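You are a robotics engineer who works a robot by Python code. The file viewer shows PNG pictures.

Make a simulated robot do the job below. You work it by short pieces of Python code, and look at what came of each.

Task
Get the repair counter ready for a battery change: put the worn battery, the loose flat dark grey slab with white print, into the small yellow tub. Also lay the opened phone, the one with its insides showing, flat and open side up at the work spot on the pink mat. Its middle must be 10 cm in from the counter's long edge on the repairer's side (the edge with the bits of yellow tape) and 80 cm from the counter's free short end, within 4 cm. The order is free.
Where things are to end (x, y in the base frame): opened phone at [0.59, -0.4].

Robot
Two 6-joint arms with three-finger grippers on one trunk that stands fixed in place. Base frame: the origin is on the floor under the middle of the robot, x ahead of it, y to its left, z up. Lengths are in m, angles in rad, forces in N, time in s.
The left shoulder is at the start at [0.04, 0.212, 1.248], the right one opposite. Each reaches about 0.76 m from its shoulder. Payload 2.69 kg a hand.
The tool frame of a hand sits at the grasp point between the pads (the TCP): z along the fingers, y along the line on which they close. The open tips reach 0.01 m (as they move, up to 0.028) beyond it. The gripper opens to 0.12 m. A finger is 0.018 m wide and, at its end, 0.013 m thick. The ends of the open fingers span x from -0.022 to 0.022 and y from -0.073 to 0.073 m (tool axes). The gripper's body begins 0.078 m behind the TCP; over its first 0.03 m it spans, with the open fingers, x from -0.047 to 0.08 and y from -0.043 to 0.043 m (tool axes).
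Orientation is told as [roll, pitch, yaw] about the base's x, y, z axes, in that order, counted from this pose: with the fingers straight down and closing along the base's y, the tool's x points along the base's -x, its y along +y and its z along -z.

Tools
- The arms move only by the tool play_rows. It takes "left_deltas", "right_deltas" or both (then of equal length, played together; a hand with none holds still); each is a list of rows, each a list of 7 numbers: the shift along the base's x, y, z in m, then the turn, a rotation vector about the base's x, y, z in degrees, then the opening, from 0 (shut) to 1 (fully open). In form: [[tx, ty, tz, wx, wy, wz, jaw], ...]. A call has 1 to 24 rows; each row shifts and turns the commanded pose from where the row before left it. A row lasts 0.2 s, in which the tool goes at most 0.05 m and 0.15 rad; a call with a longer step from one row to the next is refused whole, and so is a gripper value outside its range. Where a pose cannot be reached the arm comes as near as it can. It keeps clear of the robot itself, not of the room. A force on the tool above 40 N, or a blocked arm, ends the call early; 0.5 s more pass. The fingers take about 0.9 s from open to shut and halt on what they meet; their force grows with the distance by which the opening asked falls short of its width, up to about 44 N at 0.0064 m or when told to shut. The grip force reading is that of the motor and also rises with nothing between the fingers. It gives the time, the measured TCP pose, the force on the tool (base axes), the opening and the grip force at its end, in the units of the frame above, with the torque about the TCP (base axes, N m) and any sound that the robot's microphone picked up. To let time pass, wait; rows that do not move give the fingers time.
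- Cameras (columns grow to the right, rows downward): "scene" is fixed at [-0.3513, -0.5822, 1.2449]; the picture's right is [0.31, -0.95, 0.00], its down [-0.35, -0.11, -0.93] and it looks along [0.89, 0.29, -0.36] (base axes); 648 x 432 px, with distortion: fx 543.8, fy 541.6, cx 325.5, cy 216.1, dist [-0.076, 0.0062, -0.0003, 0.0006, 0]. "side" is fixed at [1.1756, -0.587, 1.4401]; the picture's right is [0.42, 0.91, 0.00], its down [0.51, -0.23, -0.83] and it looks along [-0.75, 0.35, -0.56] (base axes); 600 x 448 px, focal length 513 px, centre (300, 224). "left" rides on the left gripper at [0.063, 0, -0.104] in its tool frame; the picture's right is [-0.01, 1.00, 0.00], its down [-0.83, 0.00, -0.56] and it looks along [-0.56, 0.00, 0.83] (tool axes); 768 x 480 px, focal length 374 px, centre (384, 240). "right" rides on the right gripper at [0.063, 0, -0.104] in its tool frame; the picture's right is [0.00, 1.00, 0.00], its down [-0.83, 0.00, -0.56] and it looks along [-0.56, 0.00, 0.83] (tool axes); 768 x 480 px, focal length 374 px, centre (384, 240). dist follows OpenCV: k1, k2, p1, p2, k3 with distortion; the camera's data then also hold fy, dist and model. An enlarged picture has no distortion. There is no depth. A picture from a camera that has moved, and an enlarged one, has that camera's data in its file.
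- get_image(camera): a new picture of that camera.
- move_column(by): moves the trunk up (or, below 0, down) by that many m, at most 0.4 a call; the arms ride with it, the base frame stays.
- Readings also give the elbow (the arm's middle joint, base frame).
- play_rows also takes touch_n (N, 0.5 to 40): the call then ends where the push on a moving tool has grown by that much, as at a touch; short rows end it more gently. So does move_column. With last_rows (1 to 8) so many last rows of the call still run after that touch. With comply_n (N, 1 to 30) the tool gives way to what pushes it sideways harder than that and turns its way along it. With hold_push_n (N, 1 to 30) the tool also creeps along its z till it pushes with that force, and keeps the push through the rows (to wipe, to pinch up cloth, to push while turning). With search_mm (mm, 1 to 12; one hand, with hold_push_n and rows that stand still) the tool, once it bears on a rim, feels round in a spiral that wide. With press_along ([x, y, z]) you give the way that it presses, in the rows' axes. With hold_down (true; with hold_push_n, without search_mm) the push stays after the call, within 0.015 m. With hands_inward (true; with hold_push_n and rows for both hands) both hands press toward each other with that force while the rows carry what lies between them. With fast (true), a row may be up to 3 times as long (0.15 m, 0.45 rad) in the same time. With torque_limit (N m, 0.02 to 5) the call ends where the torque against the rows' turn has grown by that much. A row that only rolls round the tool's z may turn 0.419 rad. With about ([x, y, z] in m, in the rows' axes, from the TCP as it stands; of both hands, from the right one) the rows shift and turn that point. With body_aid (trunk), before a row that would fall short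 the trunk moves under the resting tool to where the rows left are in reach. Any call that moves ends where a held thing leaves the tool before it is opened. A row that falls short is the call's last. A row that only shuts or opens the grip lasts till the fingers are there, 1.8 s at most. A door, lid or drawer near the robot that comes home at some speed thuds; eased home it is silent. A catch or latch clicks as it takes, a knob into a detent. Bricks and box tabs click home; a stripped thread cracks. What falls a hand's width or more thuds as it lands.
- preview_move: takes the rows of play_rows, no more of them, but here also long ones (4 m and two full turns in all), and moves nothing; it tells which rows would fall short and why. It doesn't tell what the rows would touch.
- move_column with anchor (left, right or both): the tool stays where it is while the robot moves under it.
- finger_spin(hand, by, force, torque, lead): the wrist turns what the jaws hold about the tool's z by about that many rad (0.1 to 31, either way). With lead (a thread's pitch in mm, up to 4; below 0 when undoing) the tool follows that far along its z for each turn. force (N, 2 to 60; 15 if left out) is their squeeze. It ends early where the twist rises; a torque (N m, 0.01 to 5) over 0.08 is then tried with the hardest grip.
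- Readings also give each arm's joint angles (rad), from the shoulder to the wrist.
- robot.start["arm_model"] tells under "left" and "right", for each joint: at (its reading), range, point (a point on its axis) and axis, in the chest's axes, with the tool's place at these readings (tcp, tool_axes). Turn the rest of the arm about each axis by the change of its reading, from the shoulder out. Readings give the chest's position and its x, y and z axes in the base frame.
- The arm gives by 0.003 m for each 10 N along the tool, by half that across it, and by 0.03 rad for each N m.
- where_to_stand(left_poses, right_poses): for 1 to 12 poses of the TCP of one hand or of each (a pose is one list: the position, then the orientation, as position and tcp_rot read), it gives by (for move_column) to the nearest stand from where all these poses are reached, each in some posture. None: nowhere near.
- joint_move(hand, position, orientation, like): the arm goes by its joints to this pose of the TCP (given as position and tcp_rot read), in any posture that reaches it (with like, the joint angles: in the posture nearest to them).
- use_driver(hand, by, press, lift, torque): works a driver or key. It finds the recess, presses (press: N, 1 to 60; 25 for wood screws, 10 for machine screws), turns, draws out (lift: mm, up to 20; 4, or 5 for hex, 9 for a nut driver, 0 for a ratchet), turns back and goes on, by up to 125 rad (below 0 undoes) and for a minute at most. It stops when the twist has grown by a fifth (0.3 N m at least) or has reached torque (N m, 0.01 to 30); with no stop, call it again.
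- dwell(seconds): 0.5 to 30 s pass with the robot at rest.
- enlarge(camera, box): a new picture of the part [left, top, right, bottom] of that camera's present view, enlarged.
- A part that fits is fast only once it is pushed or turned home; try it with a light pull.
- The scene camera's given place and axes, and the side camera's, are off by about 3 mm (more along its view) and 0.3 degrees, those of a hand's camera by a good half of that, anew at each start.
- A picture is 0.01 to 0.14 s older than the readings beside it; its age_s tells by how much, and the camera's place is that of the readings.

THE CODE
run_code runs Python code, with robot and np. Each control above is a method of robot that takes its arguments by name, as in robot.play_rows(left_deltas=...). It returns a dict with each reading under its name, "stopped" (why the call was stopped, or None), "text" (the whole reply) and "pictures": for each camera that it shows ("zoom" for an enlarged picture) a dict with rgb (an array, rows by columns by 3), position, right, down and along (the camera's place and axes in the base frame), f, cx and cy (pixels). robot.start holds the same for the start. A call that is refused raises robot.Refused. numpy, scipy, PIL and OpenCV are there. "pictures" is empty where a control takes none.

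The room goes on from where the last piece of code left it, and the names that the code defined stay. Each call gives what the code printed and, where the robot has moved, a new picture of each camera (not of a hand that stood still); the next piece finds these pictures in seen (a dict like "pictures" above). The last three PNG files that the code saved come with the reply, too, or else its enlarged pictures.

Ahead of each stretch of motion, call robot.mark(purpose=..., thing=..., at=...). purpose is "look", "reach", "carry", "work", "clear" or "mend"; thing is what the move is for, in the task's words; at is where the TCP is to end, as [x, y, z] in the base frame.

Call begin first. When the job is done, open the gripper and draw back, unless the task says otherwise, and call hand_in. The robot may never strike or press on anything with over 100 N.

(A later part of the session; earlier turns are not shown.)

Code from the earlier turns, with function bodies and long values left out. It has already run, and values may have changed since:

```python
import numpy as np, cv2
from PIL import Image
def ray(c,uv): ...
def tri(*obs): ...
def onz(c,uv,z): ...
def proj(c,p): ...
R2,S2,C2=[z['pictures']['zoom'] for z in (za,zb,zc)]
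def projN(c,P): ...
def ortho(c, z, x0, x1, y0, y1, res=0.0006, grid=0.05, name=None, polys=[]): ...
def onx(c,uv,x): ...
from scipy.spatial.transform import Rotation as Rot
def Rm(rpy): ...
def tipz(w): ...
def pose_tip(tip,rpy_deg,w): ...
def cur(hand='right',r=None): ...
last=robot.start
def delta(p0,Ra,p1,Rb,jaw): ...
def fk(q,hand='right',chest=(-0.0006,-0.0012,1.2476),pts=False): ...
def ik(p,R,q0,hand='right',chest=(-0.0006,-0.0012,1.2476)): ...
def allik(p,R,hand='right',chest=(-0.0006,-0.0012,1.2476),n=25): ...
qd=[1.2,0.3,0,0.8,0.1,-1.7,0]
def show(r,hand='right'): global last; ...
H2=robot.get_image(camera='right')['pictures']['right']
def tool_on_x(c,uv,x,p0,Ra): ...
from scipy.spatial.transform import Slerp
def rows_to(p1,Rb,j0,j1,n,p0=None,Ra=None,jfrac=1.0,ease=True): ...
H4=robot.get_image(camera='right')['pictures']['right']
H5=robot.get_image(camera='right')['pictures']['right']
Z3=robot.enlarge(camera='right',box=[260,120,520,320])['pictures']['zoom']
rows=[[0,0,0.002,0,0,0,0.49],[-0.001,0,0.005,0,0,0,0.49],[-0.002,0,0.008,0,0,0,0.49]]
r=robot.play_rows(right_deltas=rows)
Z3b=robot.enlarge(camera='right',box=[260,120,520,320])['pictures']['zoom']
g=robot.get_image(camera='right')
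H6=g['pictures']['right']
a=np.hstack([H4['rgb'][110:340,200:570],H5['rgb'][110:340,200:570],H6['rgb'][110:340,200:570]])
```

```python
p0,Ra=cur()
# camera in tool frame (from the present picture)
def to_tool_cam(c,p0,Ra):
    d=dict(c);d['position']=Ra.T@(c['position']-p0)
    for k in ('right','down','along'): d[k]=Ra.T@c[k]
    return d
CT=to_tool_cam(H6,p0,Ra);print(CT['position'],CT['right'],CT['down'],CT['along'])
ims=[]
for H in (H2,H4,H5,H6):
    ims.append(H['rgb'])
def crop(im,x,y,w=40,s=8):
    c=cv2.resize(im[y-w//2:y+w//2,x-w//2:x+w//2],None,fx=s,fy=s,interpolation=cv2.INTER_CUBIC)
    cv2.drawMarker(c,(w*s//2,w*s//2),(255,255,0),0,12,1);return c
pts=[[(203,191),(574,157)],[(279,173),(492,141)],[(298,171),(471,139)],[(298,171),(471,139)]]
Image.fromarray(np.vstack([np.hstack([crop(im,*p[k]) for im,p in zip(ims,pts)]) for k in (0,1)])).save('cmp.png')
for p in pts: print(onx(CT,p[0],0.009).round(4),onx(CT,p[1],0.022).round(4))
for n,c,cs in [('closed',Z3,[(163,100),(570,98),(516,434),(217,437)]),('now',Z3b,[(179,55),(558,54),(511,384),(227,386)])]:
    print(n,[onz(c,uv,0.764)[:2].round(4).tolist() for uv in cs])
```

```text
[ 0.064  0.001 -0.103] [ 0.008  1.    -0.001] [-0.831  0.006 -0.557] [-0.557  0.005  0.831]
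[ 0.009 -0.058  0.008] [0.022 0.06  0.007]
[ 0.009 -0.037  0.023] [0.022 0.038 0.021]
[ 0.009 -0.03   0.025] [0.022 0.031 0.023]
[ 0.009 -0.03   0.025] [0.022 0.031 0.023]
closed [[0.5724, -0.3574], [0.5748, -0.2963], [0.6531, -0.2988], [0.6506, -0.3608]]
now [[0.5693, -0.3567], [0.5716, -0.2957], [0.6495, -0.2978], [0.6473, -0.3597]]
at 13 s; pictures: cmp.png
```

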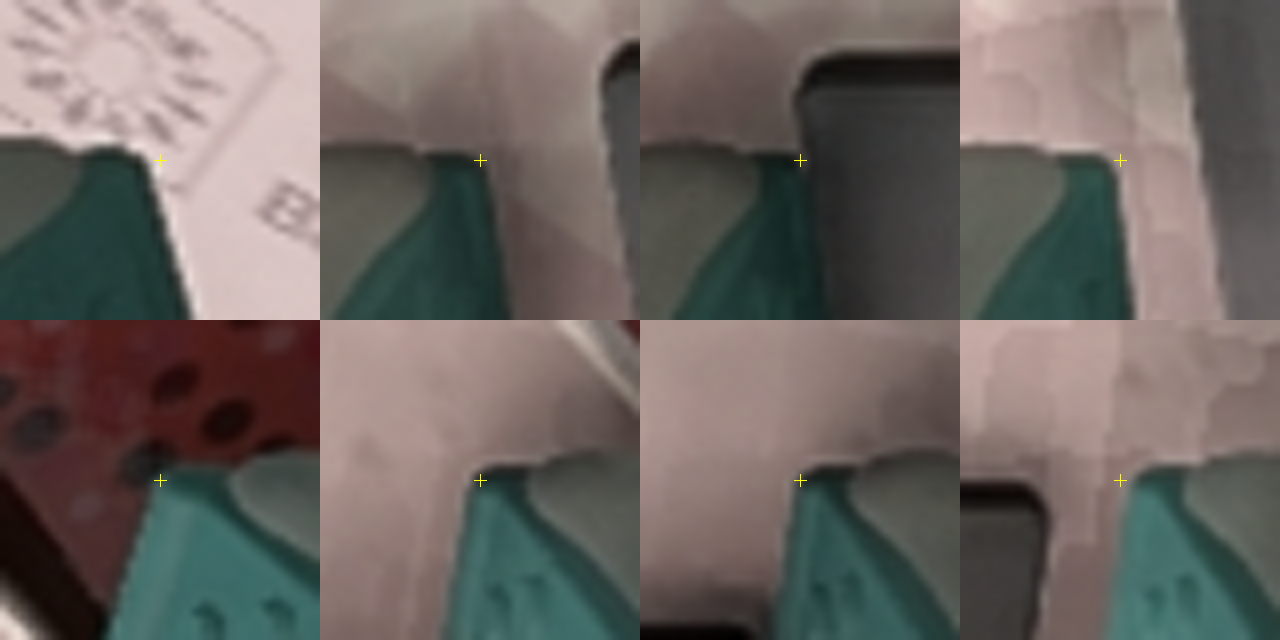

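```python
robot.mark(purpose='mend',thing='worn battery',at=[0.583,-0.3275,0.7885])
j=0.6
rows=[[0.0007,0.0002,-0.002,0.1,0,0,j],[0.0008,0.0003,-0.004,0.15,0,0,j],[0.0005,0.0002,-0.004,0.1,0,0,j],[0,0,-0.003,0,0,0,j]]+[[0,0,-0.001,0,0,0,j]]*8
r=robot.play_rows(right_deltas=rows,touch_n=2.5);show(r)
Z=robot.enlarge(camera='scene',box=[315,235,390,285])['pictures']['zoom']
Z3=robot.enlarge(camera='right',box=[260,120,520,320])['pictures']['zoom']
```

```text
stopped stopped in row 9 (right hand): the force on the tool changed by as much as was asked; the commanded pose now lies on the row's line, as far along as the tool got t 15.4
  position [0.5814, -0.3282, 0.7872]
  tcp_rot [0.013, -0.128, -0.043]
  force [0.0, -0.2, 0.8]
  torque [0.03, 0.03, 0.01]
  grip_width 0.0714
  finger_force 0.2
  joint angles [1.229, 0.229, 0.0, 0.469, 0.112, -1.581, -0.162]
  elbow [0.3187, -0.2789, 0.9979]
  chest [-0.0002, -0.0003, 1.0702] left [0.5524, 0.2124, 0.8113]
at 15 s; pictures: scene, right, side, 087_zoom.png, 088_zoom.png
```

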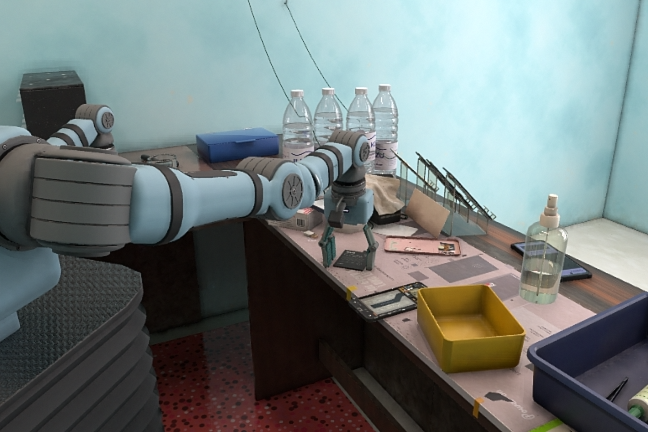

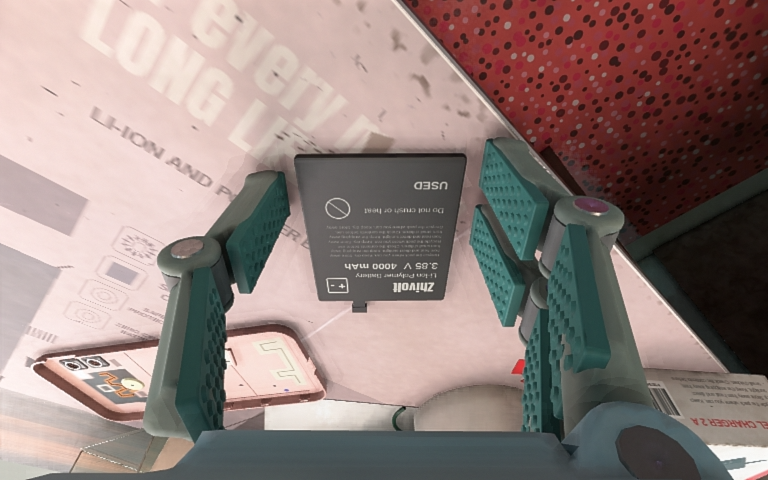

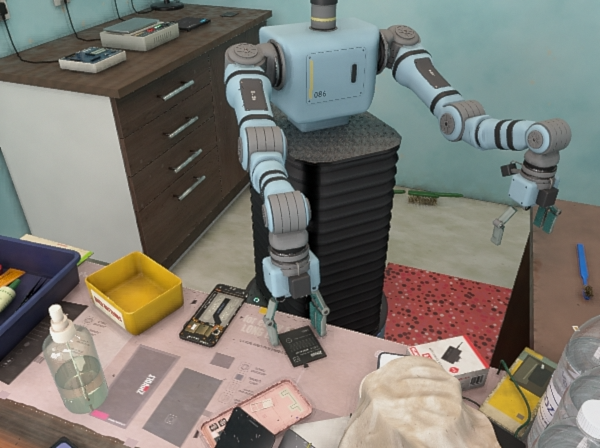

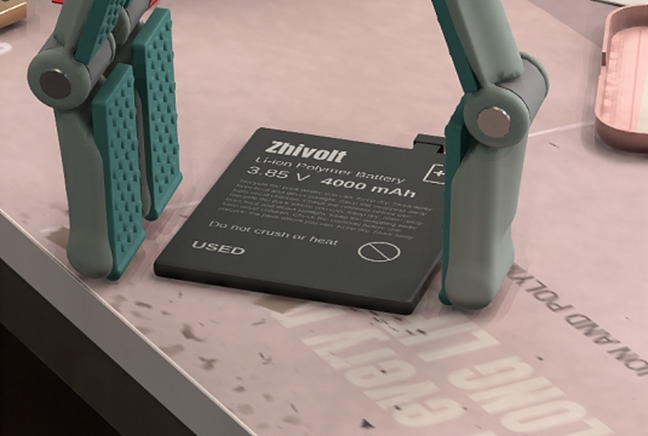

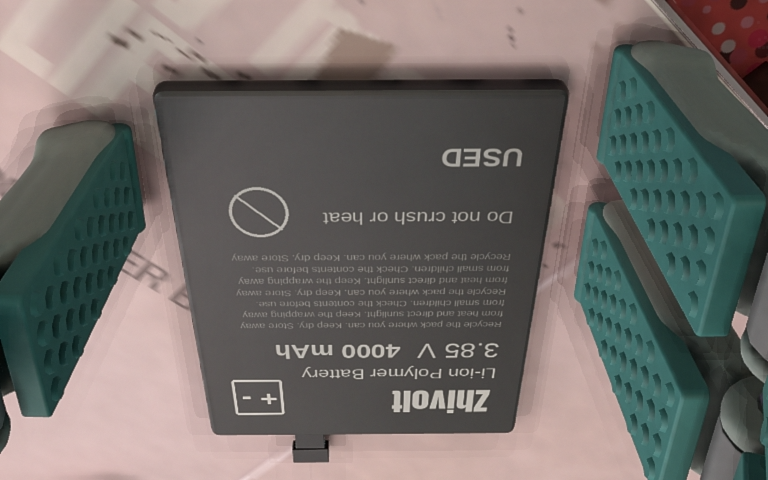

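```python
rows=[[0.0005,0,0.0002,0.2,0,0,0.54],[0,0,0,0.1,0,0,0.46],[0,0,0,0,0,0,0.0],[0,0,0,0,0,0,0.0]]
r=robot.play_rows(right_deltas=rows);show(r)
Z=robot.enlarge(camera='scene',box=[315,235,390,285])['pictures']['zoom']
Z3=robot.enlarge(camera='right',box=[260,120,520,320])['pictures']['zoom']
```

```text
stopped None t 16.6
  position [0.5819, -0.3278, 0.7887]
  tcp_rot [0.02, -0.127, -0.04]
  force [-0.5, -0.1, 3.6]
  torque [-0.05, 0.05, 0.0]
  grip_width 0.0622
  finger_force 43.0
  joint angles [1.253, 0.23, 0.0, 0.419, 0.113, -1.56, -0.169]
  elbow [0.3186, -0.2787, 1.0086]
  chest [-0.0004, -0.0002, 1.0702] left [0.5523, 0.2124, 0.8114]
at 17 s; pictures: scene, right, side, 091_zoom.png, 092_zoom.png
```

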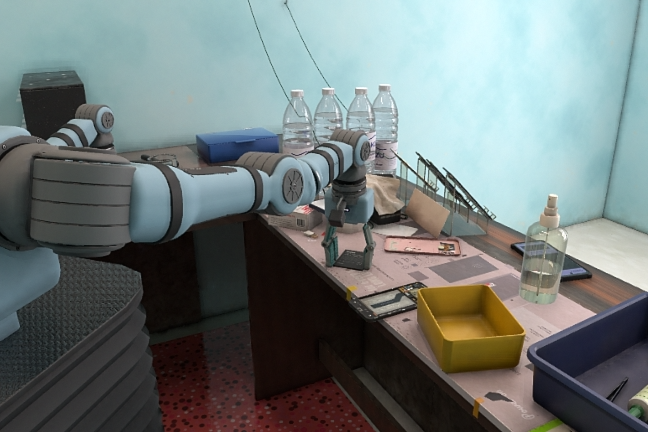

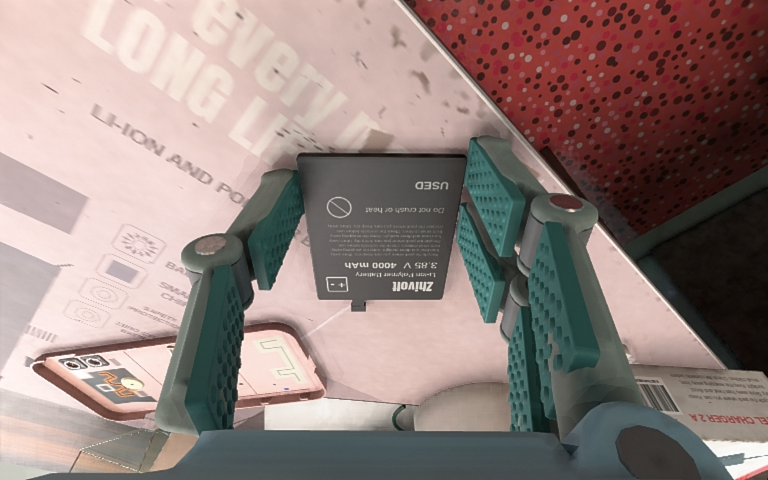

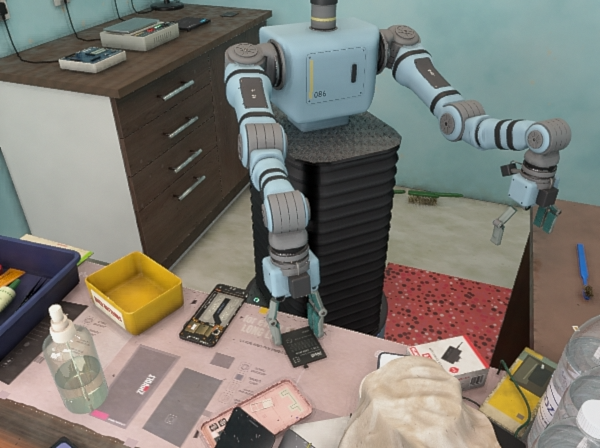

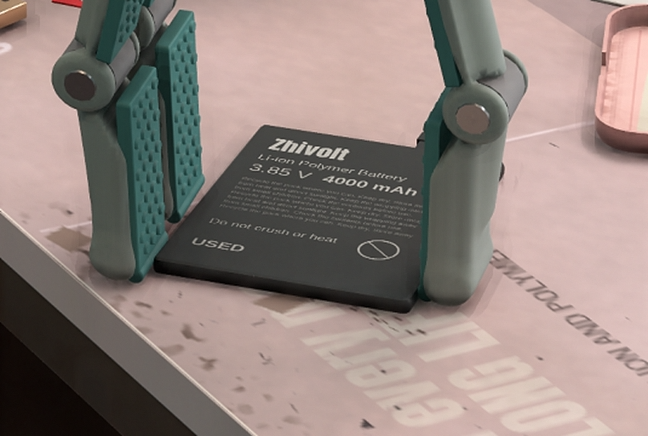

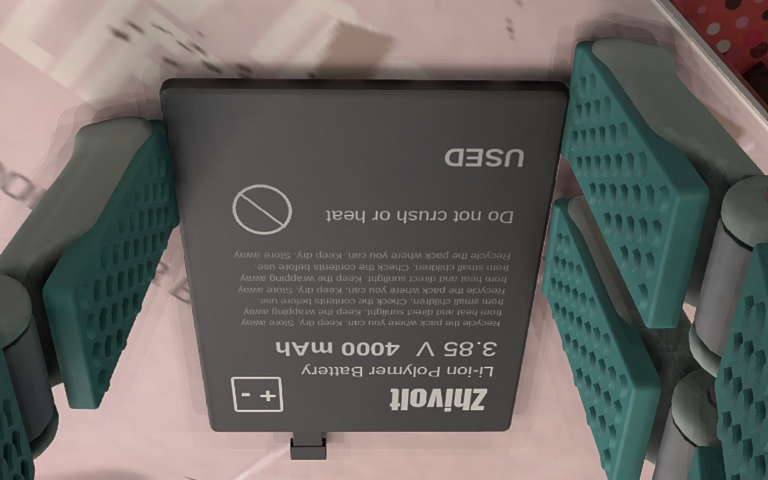

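```python
robot.mark(purpose='carry',thing='worn battery',at=[0.366,-0.543,0.792])
rows=[[0,0,0.002,0,0,0,0],[-0.001,0,0.005,0,0,0,0],[-0.001,0,0.005,0,0,0,0]]
r=robot.play_rows(right_deltas=rows);show(r)
Z=robot.enlarge(camera='scene',box=[315,230,390,280])['pictures']['zoom']
Z3b=robot.enlarge(camera='right',box=[260,120,520,320])['pictures']['zoom']
```

```text
stopped None t 17.7
  position [0.5807, -0.3275, 0.7992]
  tcp_rot [0.02, -0.127, -0.04]
  force [0.1, -0.1, -1.0]
  torque [0.0, 0.0, -0.03]
  grip_width 0.0622
  finger_force 43.3
  joint angles [1.225, 0.234, 0.0, 0.524, 0.12, -1.637, -0.159]
  elbow [0.3187, -0.2799, 1.0029]
  chest [0.0001, -0.0005, 1.0702] left [0.5526, 0.2123, 0.8112]
at 18 s; pictures: scene, right, side, 095_zoom.png, 096_zoom.png
```

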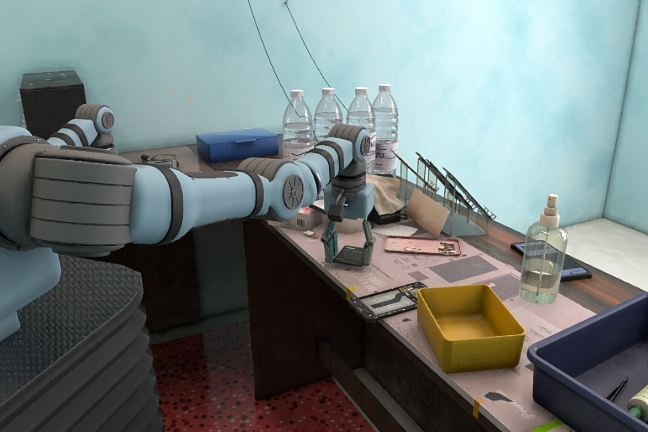

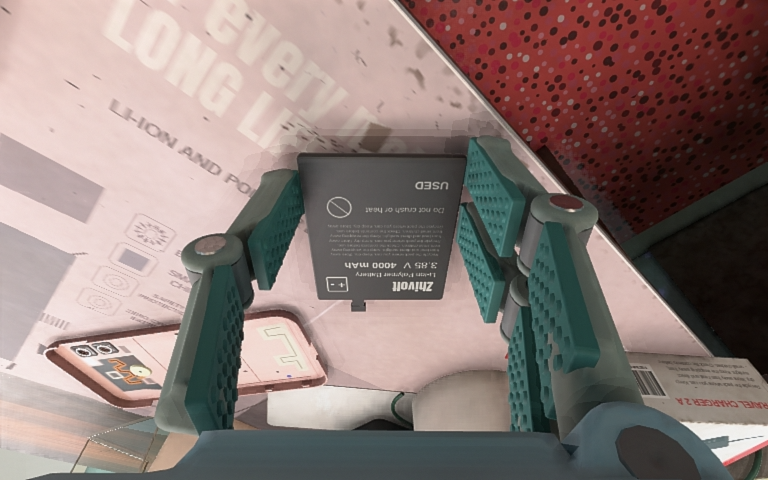

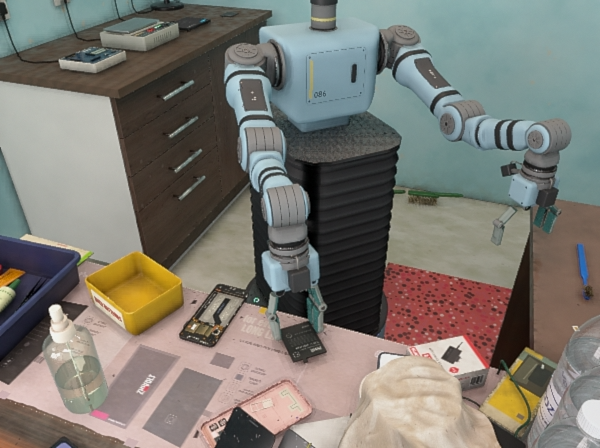

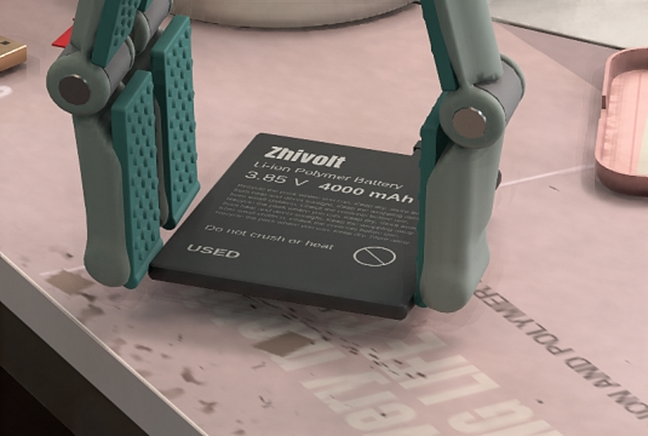

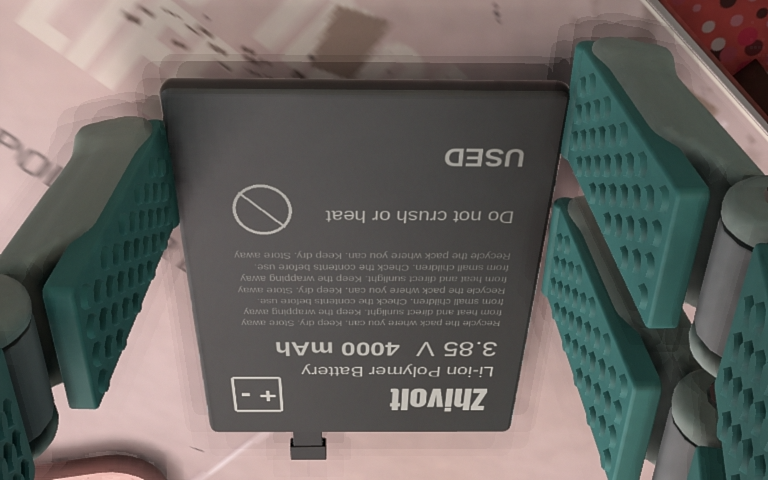

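```python
r=robot.move_column(by=0.105);show(r)
tubc=np.array([0.379,-0.567]);yaw=-65.5
f=np.array([np.cos(np.radians(yaw)),np.sin(np.radians(yaw))])
tipxy=tubc-0.0235*f
gt=pose_tip([*tipxy,0.845],[1.1,-4,yaw],0.062);print(np.array(gt))
rows=rows_to(gt[:3],Rm(gt[3:]),0,0,14)
print(robot.preview_move(right_deltas=rows)['text'])
p0,Ra=cur();q=np.array(last['right_joint angles']);ch=last['chest position']
for row in rows:
    p0=p0+row[:3];Ra=Rot.from_rotvec(np.radians(row[3:6])).as_matrix()@Ra
    q,e=ik(p0,Ra,q,chest=ch);print(p0,q,round(e,4))
```

```text
stopped None t 19.6
  position [0.5807, -0.3261, 0.9024]
  tcp_rot [0.023, -0.125, -0.043]
  force [-0.6, -0.7, 0.9]
  torque [0.01, 0.03, 0.02]
  grip_width 0.0622
  finger_force 42.2
  joint angles [1.227, 0.234, 0.0, 0.524, 0.122, -1.637, -0.159]
  elbow [0.3144, -0.2798, 1.1029]
  chest [-0.0001, 0.0002, 1.1742] left [0.5521, 0.2131, 0.9136]
[ 0.368 -0.544  0.871  0.019 -0.07  -1.143]
every row is in reach
[ 0.578 -0.329  0.902] [ 1.212  0.239  0.     0.55   0.126 -1.651 -0.144] 0.0
[ 0.569 -0.338  0.901] [ 1.153  0.262  0.     0.666  0.147 -1.711 -0.102] 0.0
[ 0.556 -0.352  0.899] [ 1.083  0.298  0.     0.795  0.177 -1.777 -0.038] 0.0
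[ 0.539 -0.369  0.896] [ 1.011  0.348  0.     0.92   0.22  -1.836  0.043] 0.0
[ 0.519 -0.39   0.893] [ 0.939  0.409  0.     1.03   0.275 -1.885  0.141] 0.0
[ 0.497 -0.412  0.89 ] [ 0.868  0.482  0.     1.123  0.343 -1.919  0.251] 0.0
[ 0.474 -0.435  0.887] [ 0.797  0.562  0.     1.196  0.421 -1.937  0.369] 0.0
[ 0.452 -0.458  0.883] [ 0.728  0.647  0.     1.249  0.506 -1.937  0.487] 0.0
[ 0.43  -0.481  0.88 ] [ 0.661  0.732  0.     1.283  0.592 -1.921  0.6  ] 0.0
[ 0.41  -0.501  0.877] [ 0.597  0.811  0.     1.3    0.674 -1.894  0.7  ] 0.0
[ 0.393 -0.518  0.875] [ 0.54   0.88   0.     1.304  0.745 -1.861  0.781] 0.0
[ 0.38  -0.532  0.873] [ 0.493  0.934  0.     1.301  0.801 -1.83   0.842] 0.0
[ 0.371 -0.541  0.871] [ 0.462  0.969  0.     1.296  0.837 -1.807  0.879] 0.0
[ 0.368 -0.544  0.871] [ 0.451  0.981  0.     1.294  0.85  -1.799  0.892] 0.0
at 20 s; pictures: scene, right, left, side
```

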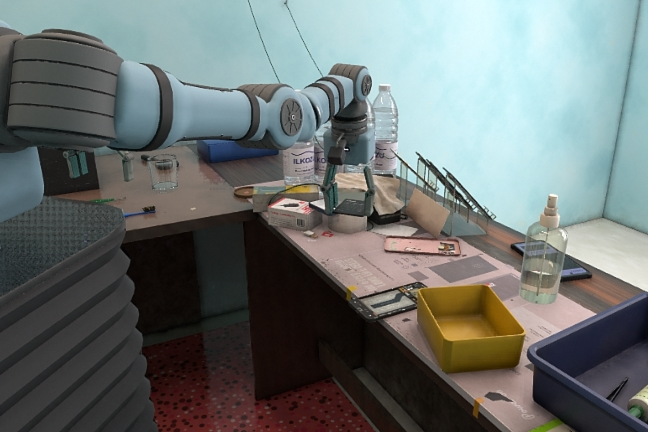

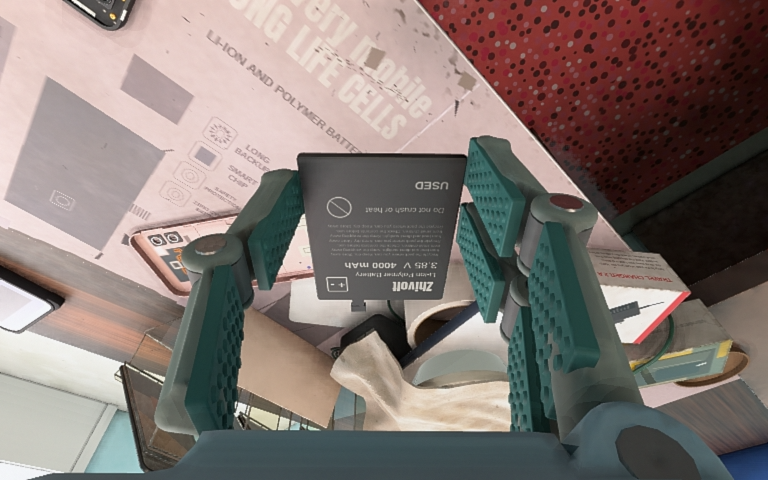

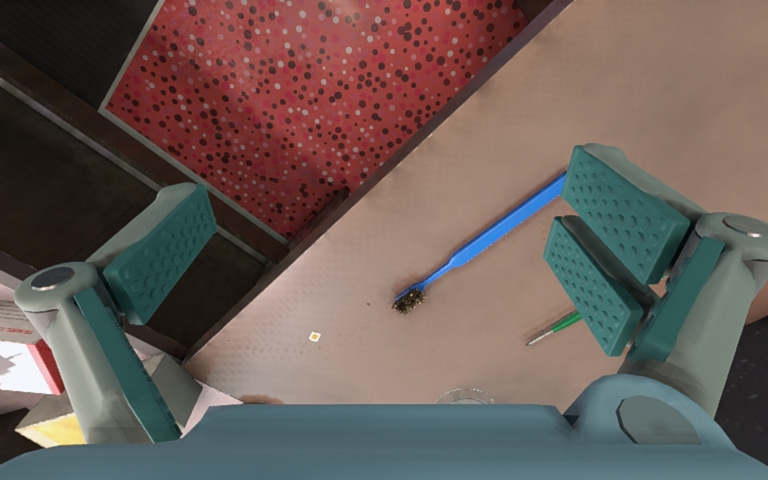

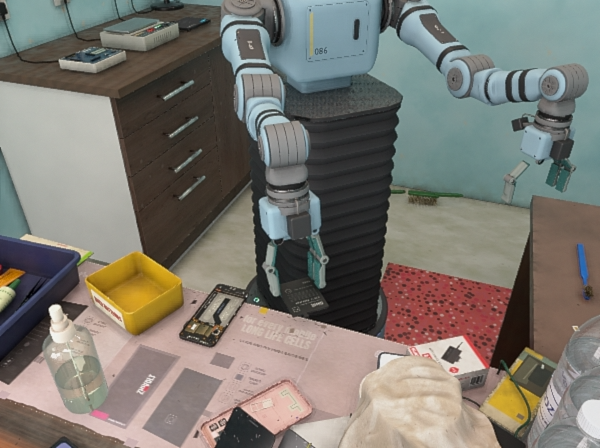

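```python
r=robot.play_rows(right_deltas=rows);show(r)
H7=robot.get_image(camera='right')['pictures']['right']
T4=robot.enlarge(camera='side',box=[60,190,220,345])['pictures']['zoom']
T5=robot.enlarge(camera='scene',box=[395,235,555,380])['pictures']['zoom']
ortho(H7,0.821,0.26,0.50,-0.70,-0.45,res=0.0003,grid=0.02,name='o1.png')
Image.fromarray(T4['rgb']).save('o2.png');Image.fromarray(T5['rgb']).save('o3.png')
```

```text
stopped None t 22.7
  position [0.3677, -0.5465, 0.8716]
  tcp_rot [0.02, -0.071, -1.139]
  force [0.5, 0.3, -0.4]
  torque [-0.01, 0.0, -0.01]
  grip_width 0.0622
  finger_force 42.8
  joint angles [0.449, 0.986, 0.0, 1.292, 0.855, -1.794, 0.883]
  elbow [0.1331, -0.4581, 1.0389]
  chest [0.0001, -0.0, 1.1736] left [0.5507, 0.2132, 0.9148]
at 23 s; pictures: scene, right, side, o1.png, o2.png, o3.png
```

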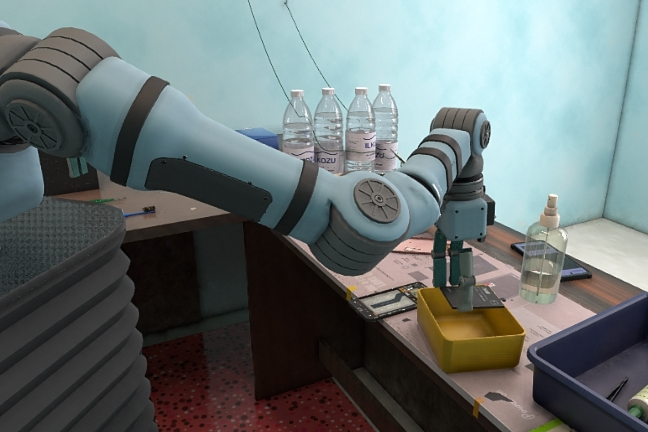

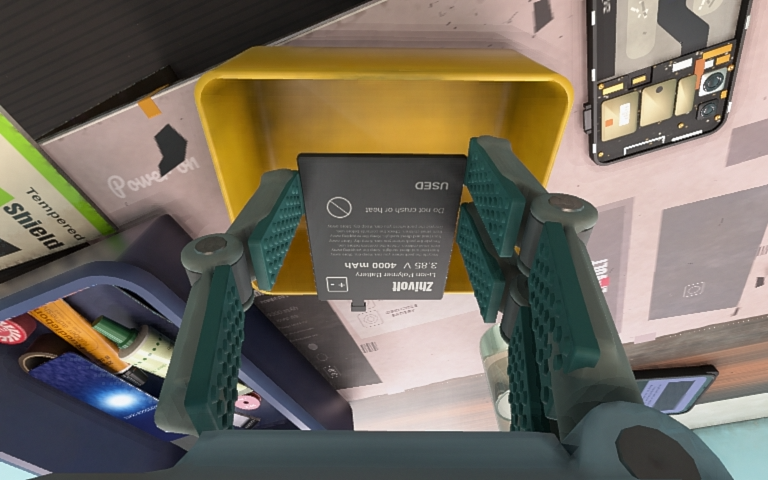

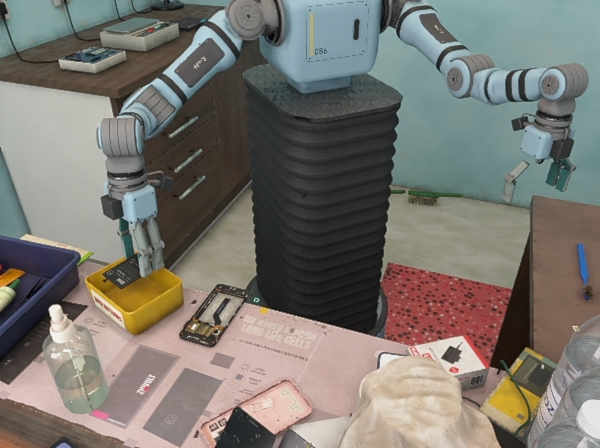

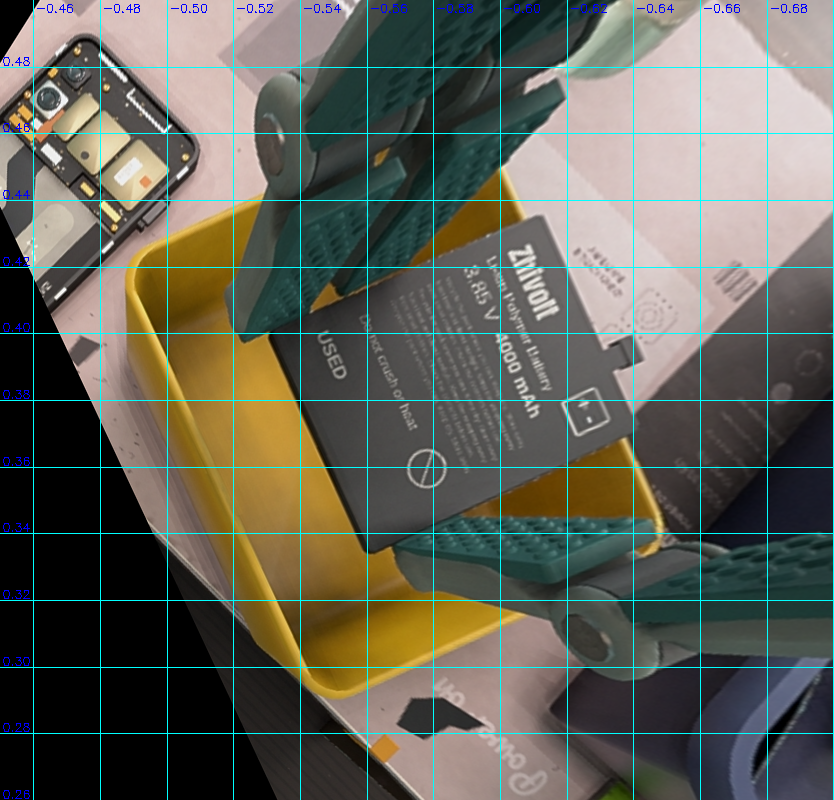

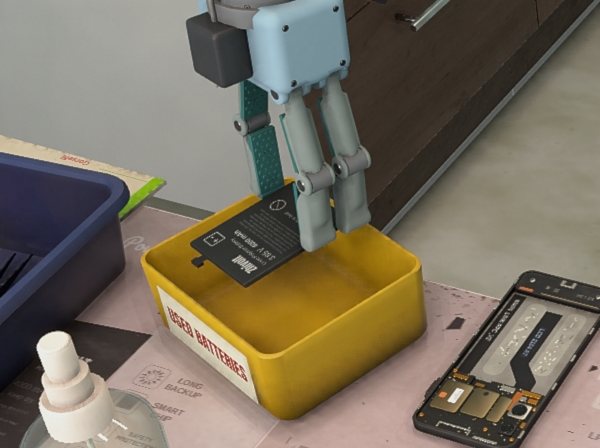

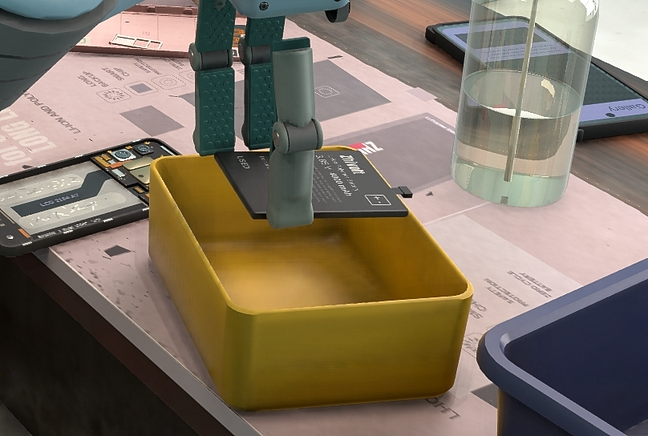

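```python
p0,Ra=cur();g=np.array([-f[1],f[0]])
def tl(p): return np.round([(p[:2]-tubc)@f,(p[:2]-tubc)@g,p[2]],4)
for n,uv in [('near inner',(384,80)),('near inner L',(250,79)),('near inner R',(500,81)),('far inner L',(290,292)),('far inner R',(458,292)),('left inner',(213,150)),('right inner',(562,120))]:
    print(n,tl(onz(H7,uv,0.821)),tl(onz(H7,uv,0.819)))
# battery and fingers in the tool frame, from the grasp pose
pg=np.array([0.5819,-0.3278,0.7887]);Rg=Rm([0.02,-0.127,-0.04])
tab=Rg.T@(onz(Z3,(308,460),0.764)-pg);far=Rg.T@(onz(Z3,(360,431),0.764)-pg)
for n,v in [('tab',tab),('far',far),('tip near',[0.022,0.04,0.026]),('knuckle',[0.025,0.05,-0.027]),('kn1',[0.0,-0.052,-0.027])]:
    print(n,tl(p0+Ra@np.array(v)))
print('tab tri',tl(tri((T4,(197,264)),(T5,(409,194)),(H7,(358,311)))[0]))
```

```text
near inner [-0.055 -0.002  0.821] [-0.055 -0.002  0.819]
near inner L [-0.055 -0.052  0.821] [-0.055 -0.053  0.819]
near inner R [-0.055  0.043  0.821] [-0.055  0.043  0.819]
far inner L [ 0.058 -0.053  0.821] [ 0.06  -0.054  0.819]
far inner R [0.059 0.042 0.821] [0.061 0.043 0.819]
left inner [-0.027 -0.073  0.821] [-0.026 -0.074  0.819]
right inner [-0.04   0.071  0.821] [-0.04   0.072  0.819]
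tab [ 0.055 -0.013  0.843]
far [ 0.046 -0.002  0.843]
tip near [-0.044  0.039  0.845]
knuckle [-0.051  0.048  0.898]
kn1 [-0.025 -0.054  0.897]
tab tri [ 0.049 -0.013  0.842]
at 23 s; pictures: none, as the robot has not moved
```

```python
p0,Ra=cur()
rows=rows_to(p0+[*(-0.001*f),-0.066],Ra,0,0,6)
r=robot.play_rows(right_deltas=rows);show(r)
if r['stopped'] is None and abs(r['right_force'][2])<2.5:
    r=robot.play_rows(right_deltas=[[0,0,-0.003,0,0,0,0]]*2+[[0,0,-0.0015,0,0,0,0]]*8,touch_n=2.0);show(r)
T4=robot.enlarge(camera='side',box=[70,225,200,345])['pictures']['zoom']
T5=robot.enlarge(camera='scene',box=[400,265,545,380])['pictures']['zoom']
```

```text
stopped None t 24.3
  position [0.3688, -0.5443, 0.806]
  tcp_rot [0.02, -0.072, -1.136]
  force [0.1, -0.5, 0.1]
  torque [0.01, 0.0, -0.01]
  grip_width 0.0622
  finger_force 42.8
  joint angles [0.386, 0.894, 0.0, 1.178, 0.773, -1.635, 0.827]
  elbow [0.1341, -0.4394, 1.0176]
  chest [0.0004, -0.0, 1.1736] left [0.5509, 0.2132, 0.9146]
stopped stopped in row 7 (right hand): the force on the tool changed by as much as was asked; the commanded pose now lies on the row's line, as far along as the tool got t 26.1
  position [0.3671, -0.5447, 0.797]
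  tcp_rot [0.018, -0.071, -1.137]
  force [-0.3, 0.5, -0.1]
  torque [0.04, 0.01, -0.04]
  grip_width 0.0622
  finger_force 42.1
  joint angles [0.386, 0.878, 0.0, 1.15, 0.759, -1.609, 0.812]
  elbow [0.1384, -0.4386, 1.0134]
  chest [0.0004, -0.0, 1.1736] left [0.5509, 0.2132, 0.9146]
at 26 s; pictures: scene, right, side, 108_zoom.png, 109_zoom.png
```

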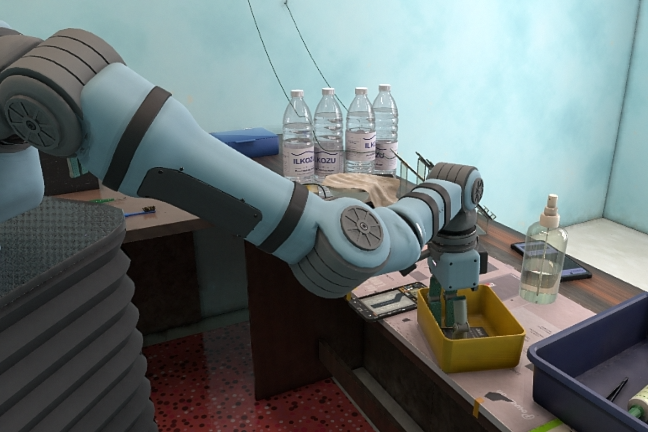

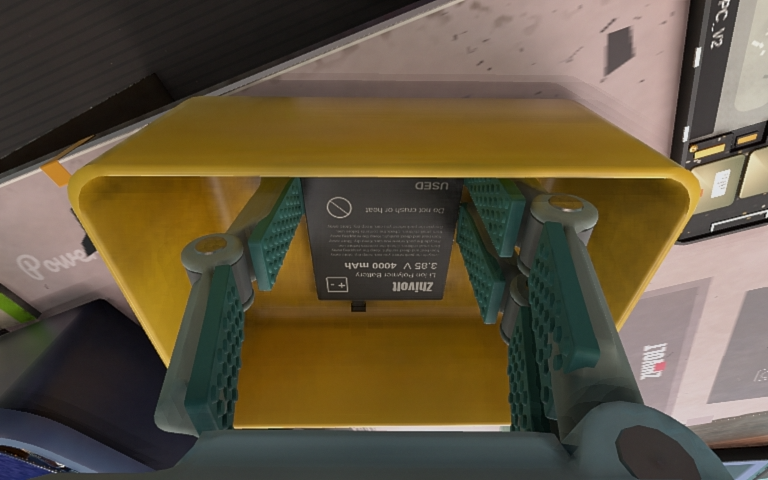

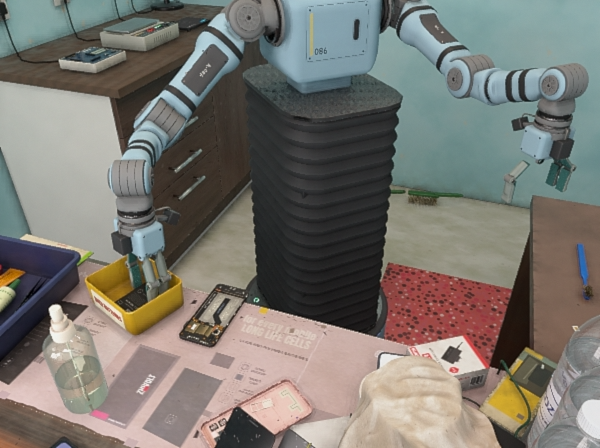

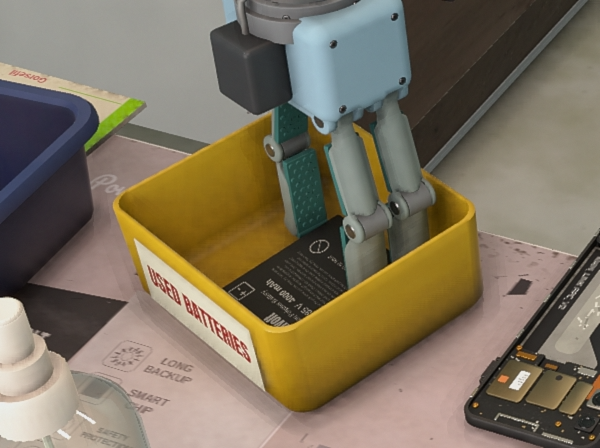

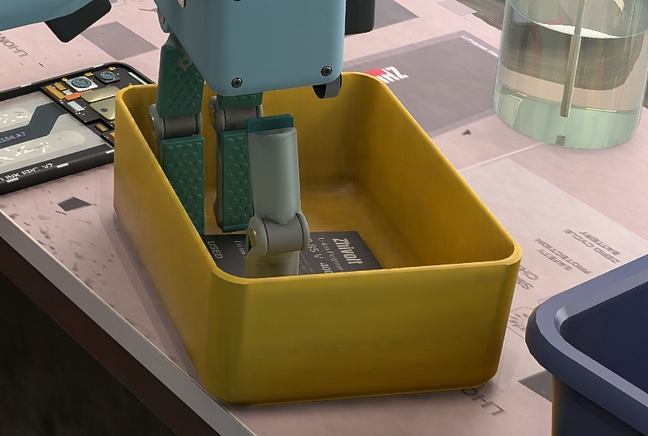

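```python
def rect(c,yawd,L,W,rad=0.009):
    a=np.array([np.cos(np.radians(yawd)),np.sin(np.radians(yawd))]);b=np.array([-a[1],a[0]]);pts=[]
    for k,(sa,sb) in enumerate([(1,1),(-1,1),(-1,-1),(1,-1)]):
        for t in np.radians(np.linspace(90*k,90*k+90,6)):
            pts.append(np.array(c)+a*(sa*(L/2-rad)+rad*np.cos(t))+b*(sb*(W/2-rad)+rad*np.sin(t)))
    return pts
ph=rect([0.469,-0.441],-45.8,0.154,0.073)
tg=rect([0.584,-0.401],-46,0.154,0.073)
a=ortho(R2,0.767,0.38,0.56,-0.53,-0.35,res=0.0003,grid=0.02,polys=[ph])
b=ortho(H7,0.767,0.38,0.56,-0.53,-0.35,res=0.0003,grid=0.02,polys=[ph])
Image.fromarray(np.hstack([a,b])).save('o1.png')
ortho(H2,0.763,0.49,0.74,-0.53,-0.27,res=0.0004,grid=0.02,polys=[tg],name='o2.png')
print(tri((R2,(338,386)),(H7,(713,80))),tri((R2,(310,412)),(H7,(708,109))),tri((R2,(166,327)),(H7,(601,153))))
```

```text
(array([ 0.52 , -0.456,  0.764]), [0.0008, 0.0008]) (array([ 0.53 , -0.468,  0.765]), [0.0011, 0.0011]) (array([ 0.497, -0.513,  0.763]), [0.0008, 0.0008])
at 26 s; pictures: o1.png, o2.png
```

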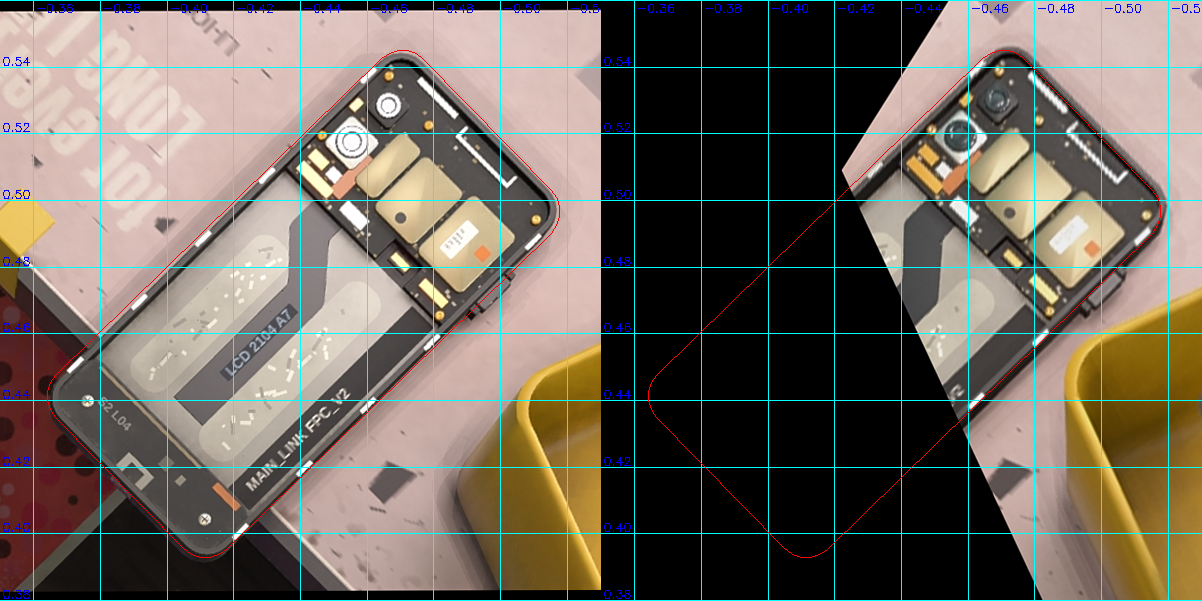

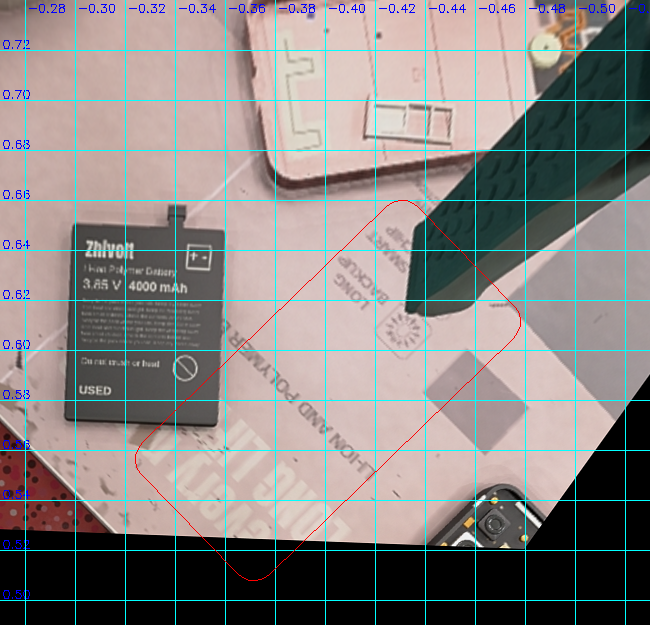

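```python
from scipy.interpolate import PchipInterpolator
def path_rows(ps,Rs,ts,jaws,n):
    ps=np.array(ps);ts=np.array(ts,float)
    rv=np.array([Rot.from_matrix(R@Rs[0].T).as_rotvec() for R in Rs])
    tt=np.r_[ts[0]-1,ts,ts[-1]+1]
    fp=PchipInterpolator(tt,np.vstack([ps[0],ps,ps[-1]]));fr=PchipInterpolator(tt,np.vstack([rv[0],rv,rv[-1]]))
    T=np.linspace(ts[0],ts[-1],n+1);P=fp(T);RR=Rot.from_rotvec(fr(T));J=np.interp(T,ts,jaws)
    return [[float(v) for v in list(P[i+1]-P[i])+list(np.degrees((RR[i+1]*RR[i].inv()).as_rotvec()))+[J[i+1]]] for i in range(n)],P
pc=np.array([0.469,-0.4415]);pyaw=-45.8;a_=np.array([np.cos(np.radians(pyaw)),np.sin(np.radians(pyaw))]);b_=np.array([-a_[1],a_[0]])
tipP=pc-0.026*a_
gp=pose_tip([*tipP,0.795],[1.0,-7,pyaw],0.086);gp_hi=pose_tip([*tipP,0.83],[1.0,-7,pyaw],0.086)
p0,Ra=cur();Rp=Rm(gp[3:])
p1=p0+[*(0.003*f),0.045];p2=p0+[*(0.003*f+0.006*g),0.072]
Rmid=Slerp([0,1],Rot.from_matrix([Ra,Rp]))(0.6).as_matrix()
p3=0.35*p2+0.65*np.array(gp_hi[:3]);p3[2]=0.868
J=0.72
rows,P=path_rows([p0,p1,p2,p3,gp_hi[:3],gp[:3]],[Ra,Ra,Ra,Rmid,Rp,Rp],[0,2.5,4,7.5,10,13],[J]*6,13)
print(P)
pv=robot.preview_move(right_deltas=rows);print(pv['text'])
if 'every row is in reach' in pv['text']:
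    robot.mark(purpose='clear',thing='worn battery',at=[float(v) for v in p2])
    r=robot.play_rows(right_deltas=[[0,0,0,0,0,0,0.66]]);show(r)
    if r['right_grip_width']>0.07:
        robot.mark(purpose='reach',thing='opened phone',at=[float(gp[0]),float(gp[1]),0.786])
        r=robot.play_rows(right_deltas=rows);show(r)
        H8=robot.get_image(camera='right')['pictures']['right']
        T4=robot.enlarge(camera='side',box=[70,225,270,365])['pictures']['zoom']
```

```text
[[ 0.367 -0.545  0.797]
 [ 0.367 -0.546  0.809]
 [ 0.368 -0.547  0.832]
 [ 0.369 -0.547  0.853]
 [ 0.374 -0.545  0.869]
 [ 0.384 -0.532  0.869]
 [ 0.399 -0.505  0.869]
 [ 0.416 -0.476  0.868]
 [ 0.429 -0.454  0.867]
 [ 0.442 -0.432  0.86 ]
 [ 0.449 -0.421  0.852]
 [ 0.449 -0.421  0.839]
 [ 0.449 -0.421  0.824]
 [ 0.449 -0.421  0.817]]
every row is in reach
stopped None t 26.7
  position [0.3673, -0.5449, 0.7967]
  tcp_rot [0.018, -0.071, -1.137]
  force [0.2, 0.1, -0.2]
  torque [0.03, -0.01, 0.01]
  grip_width 0.079
  finger_force 0.1
  joint angles [0.389, 0.876, 0.0, 1.147, 0.757, -1.609, 0.808]
  elbow [0.1342, -0.4387, 1.0128]
  chest [0.0004, 0.0001, 1.1736] left [0.5508, 0.2132, 0.9147]
stopped None t 29.6
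  position [0.4497, -0.4224, 0.8163]
  tcp_rot [0.017, -0.122, -0.802]
  force [-0.2, -0.1, -0.3]
  torque [-0.01, -0.02, 0.02]
  grip_width 0.0861
  finger_force 0.0
  joint angles [0.569, 0.534, 0.0, 1.321, 0.412, -1.813, 0.648]
  elbow [0.1987, -0.366, 0.9746]
  chest [0.0004, 0.0002, 1.1736] left [0.5509, 0.2134, 0.9146]
at 30 s; pictures: scene, right, side, 115_zoom.png
```

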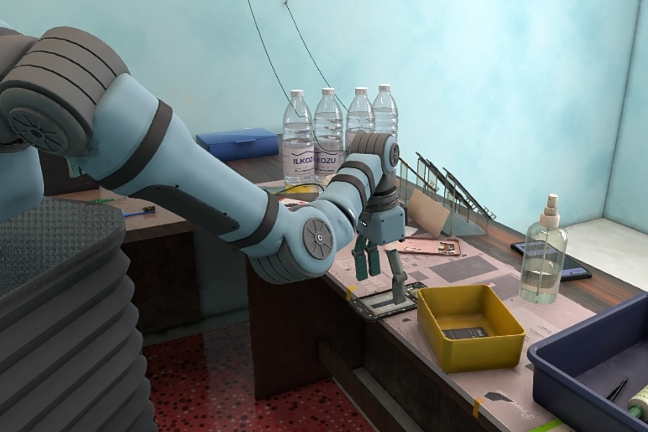

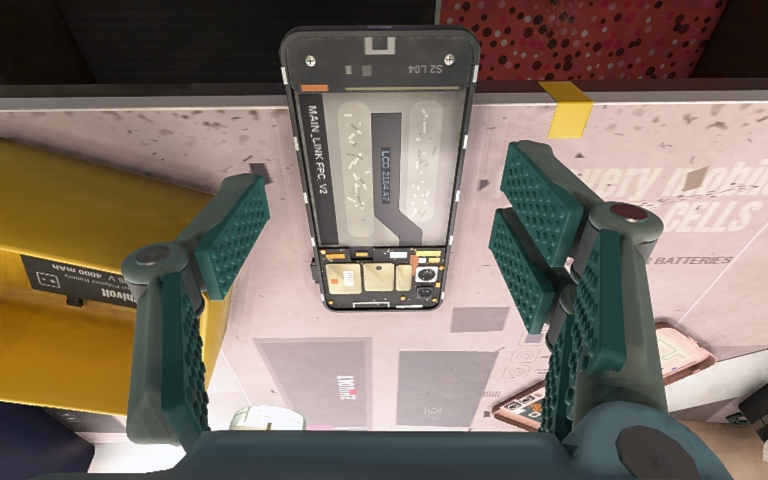

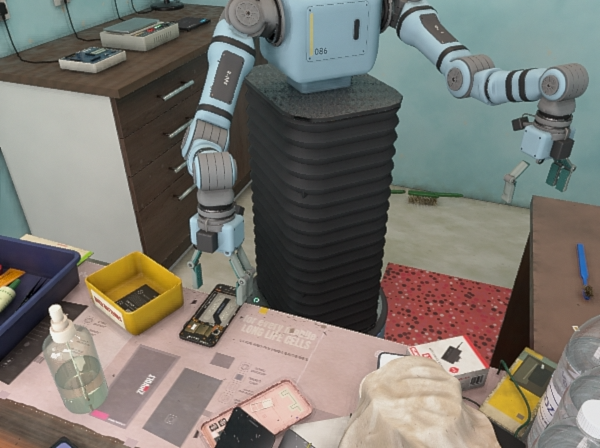

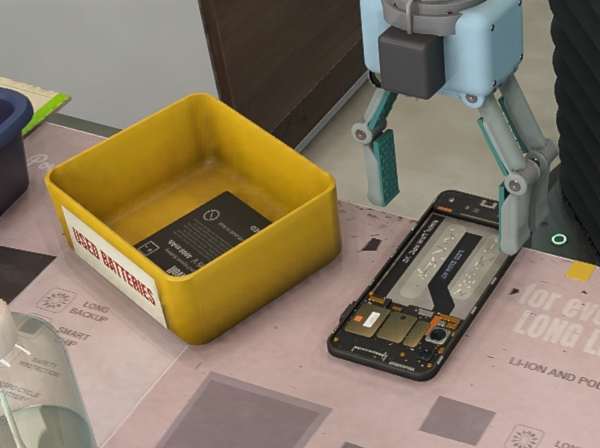

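```python
p0,Ra=cur()
def pl(p): return np.round([(p[:2]-pc)@a_,(p[:2]-pc)@b_,p[2]],4)
for n,uv in [('L near',(281,62)),('R near',(480,62)),('L far',(320,287)),('R far',(446,287)),('near end',(380,29)),('far end',(383,310)),('edge',(250,109)),('edge',(520,105))]:
    print(n,pl(onz(H8,uv,0.767 if n!='edge' else 0.760)))
print('screws',tri((R2,(432,69)),(H8,(311,61))),tri((R2,(552,177)),(H8,(449,60))))
print('tip centre',pl(p0+Ra[:,2]*0.025),'tcp',pl(p0))
off=(p0+Ra[:,2]*0.025)[:2]-pc
for d in (0.16,0.18):
    c=(0,0,1.2476-d)
    for z in (0.786,0.80,0.83):
        pp=p0.copy();pp[:2]+=np.array([0.584,-0.401])-pc;pp[2]=z
        print(d,z,pp,ik(pp,Ra,qd,chest=c))
```

```text
L near [-0.065 -0.037  0.767]
R near [-0.065  0.035  0.767]
L far [ 0.055 -0.035  0.767]
R far [0.056 0.037 0.767]
near end [-0.075 -0.001  0.767]
far end [0.076 0.001 0.767]
edge [-0.045 -0.054  0.76 ]
edge [-0.046  0.057  0.76 ]
screws (array([ 0.405, -0.412,  0.766]), [0.0009, 0.0009]) (array([ 0.445, -0.378,  0.753]), [0.0007, 0.0007])
tip centre [-0.024 -0.     0.791] tcp [-0.027 -0.001  0.816]
0.16 0.786 [ 0.565 -0.382  0.786] (array([ 1.228,  0.296,  0.   ,  0.382,  0.052, -1.51 ,  0.527]), np.float64(1.5848142219063214e-08))
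0.16 0.8 [ 0.565 -0.382  0.8  ] (array([ 1.221,  0.299,  0.   ,  0.455,  0.055, -1.576,  0.528]), np.float64(1.0025008336865319e-11))
0.16 0.83 [ 0.565 -0.382  0.83 ] (array([ 1.241,  0.303,  0.   ,  0.536,  0.051, -1.677,  0.527]), np.float64(1.1926240534139264e-09))
0.18 0.786 [ 0.565 -0.382  0.786] (array([ 1.222,  0.3  ,  0.   ,  0.477,  0.055, -1.599,  0.528]), np.float64(8.439242320901078e-13))
0.18 0.8 [ 0.565 -0.382  0.8  ] (array([ 1.231,  0.302,  0.   ,  0.516,  0.054, -1.647,  0.528]), np.float64(5.874931016543769e-09))
0.18 0.83 [ 0.565 -0.382  0.83 ] (array([ 1.269,  0.305,  0.   ,  0.561,  0.045, -1.729,  0.524]), np.float64(1.1679016407271392e-10))
at 30 s; pictures: none, as the robot has not moved
```

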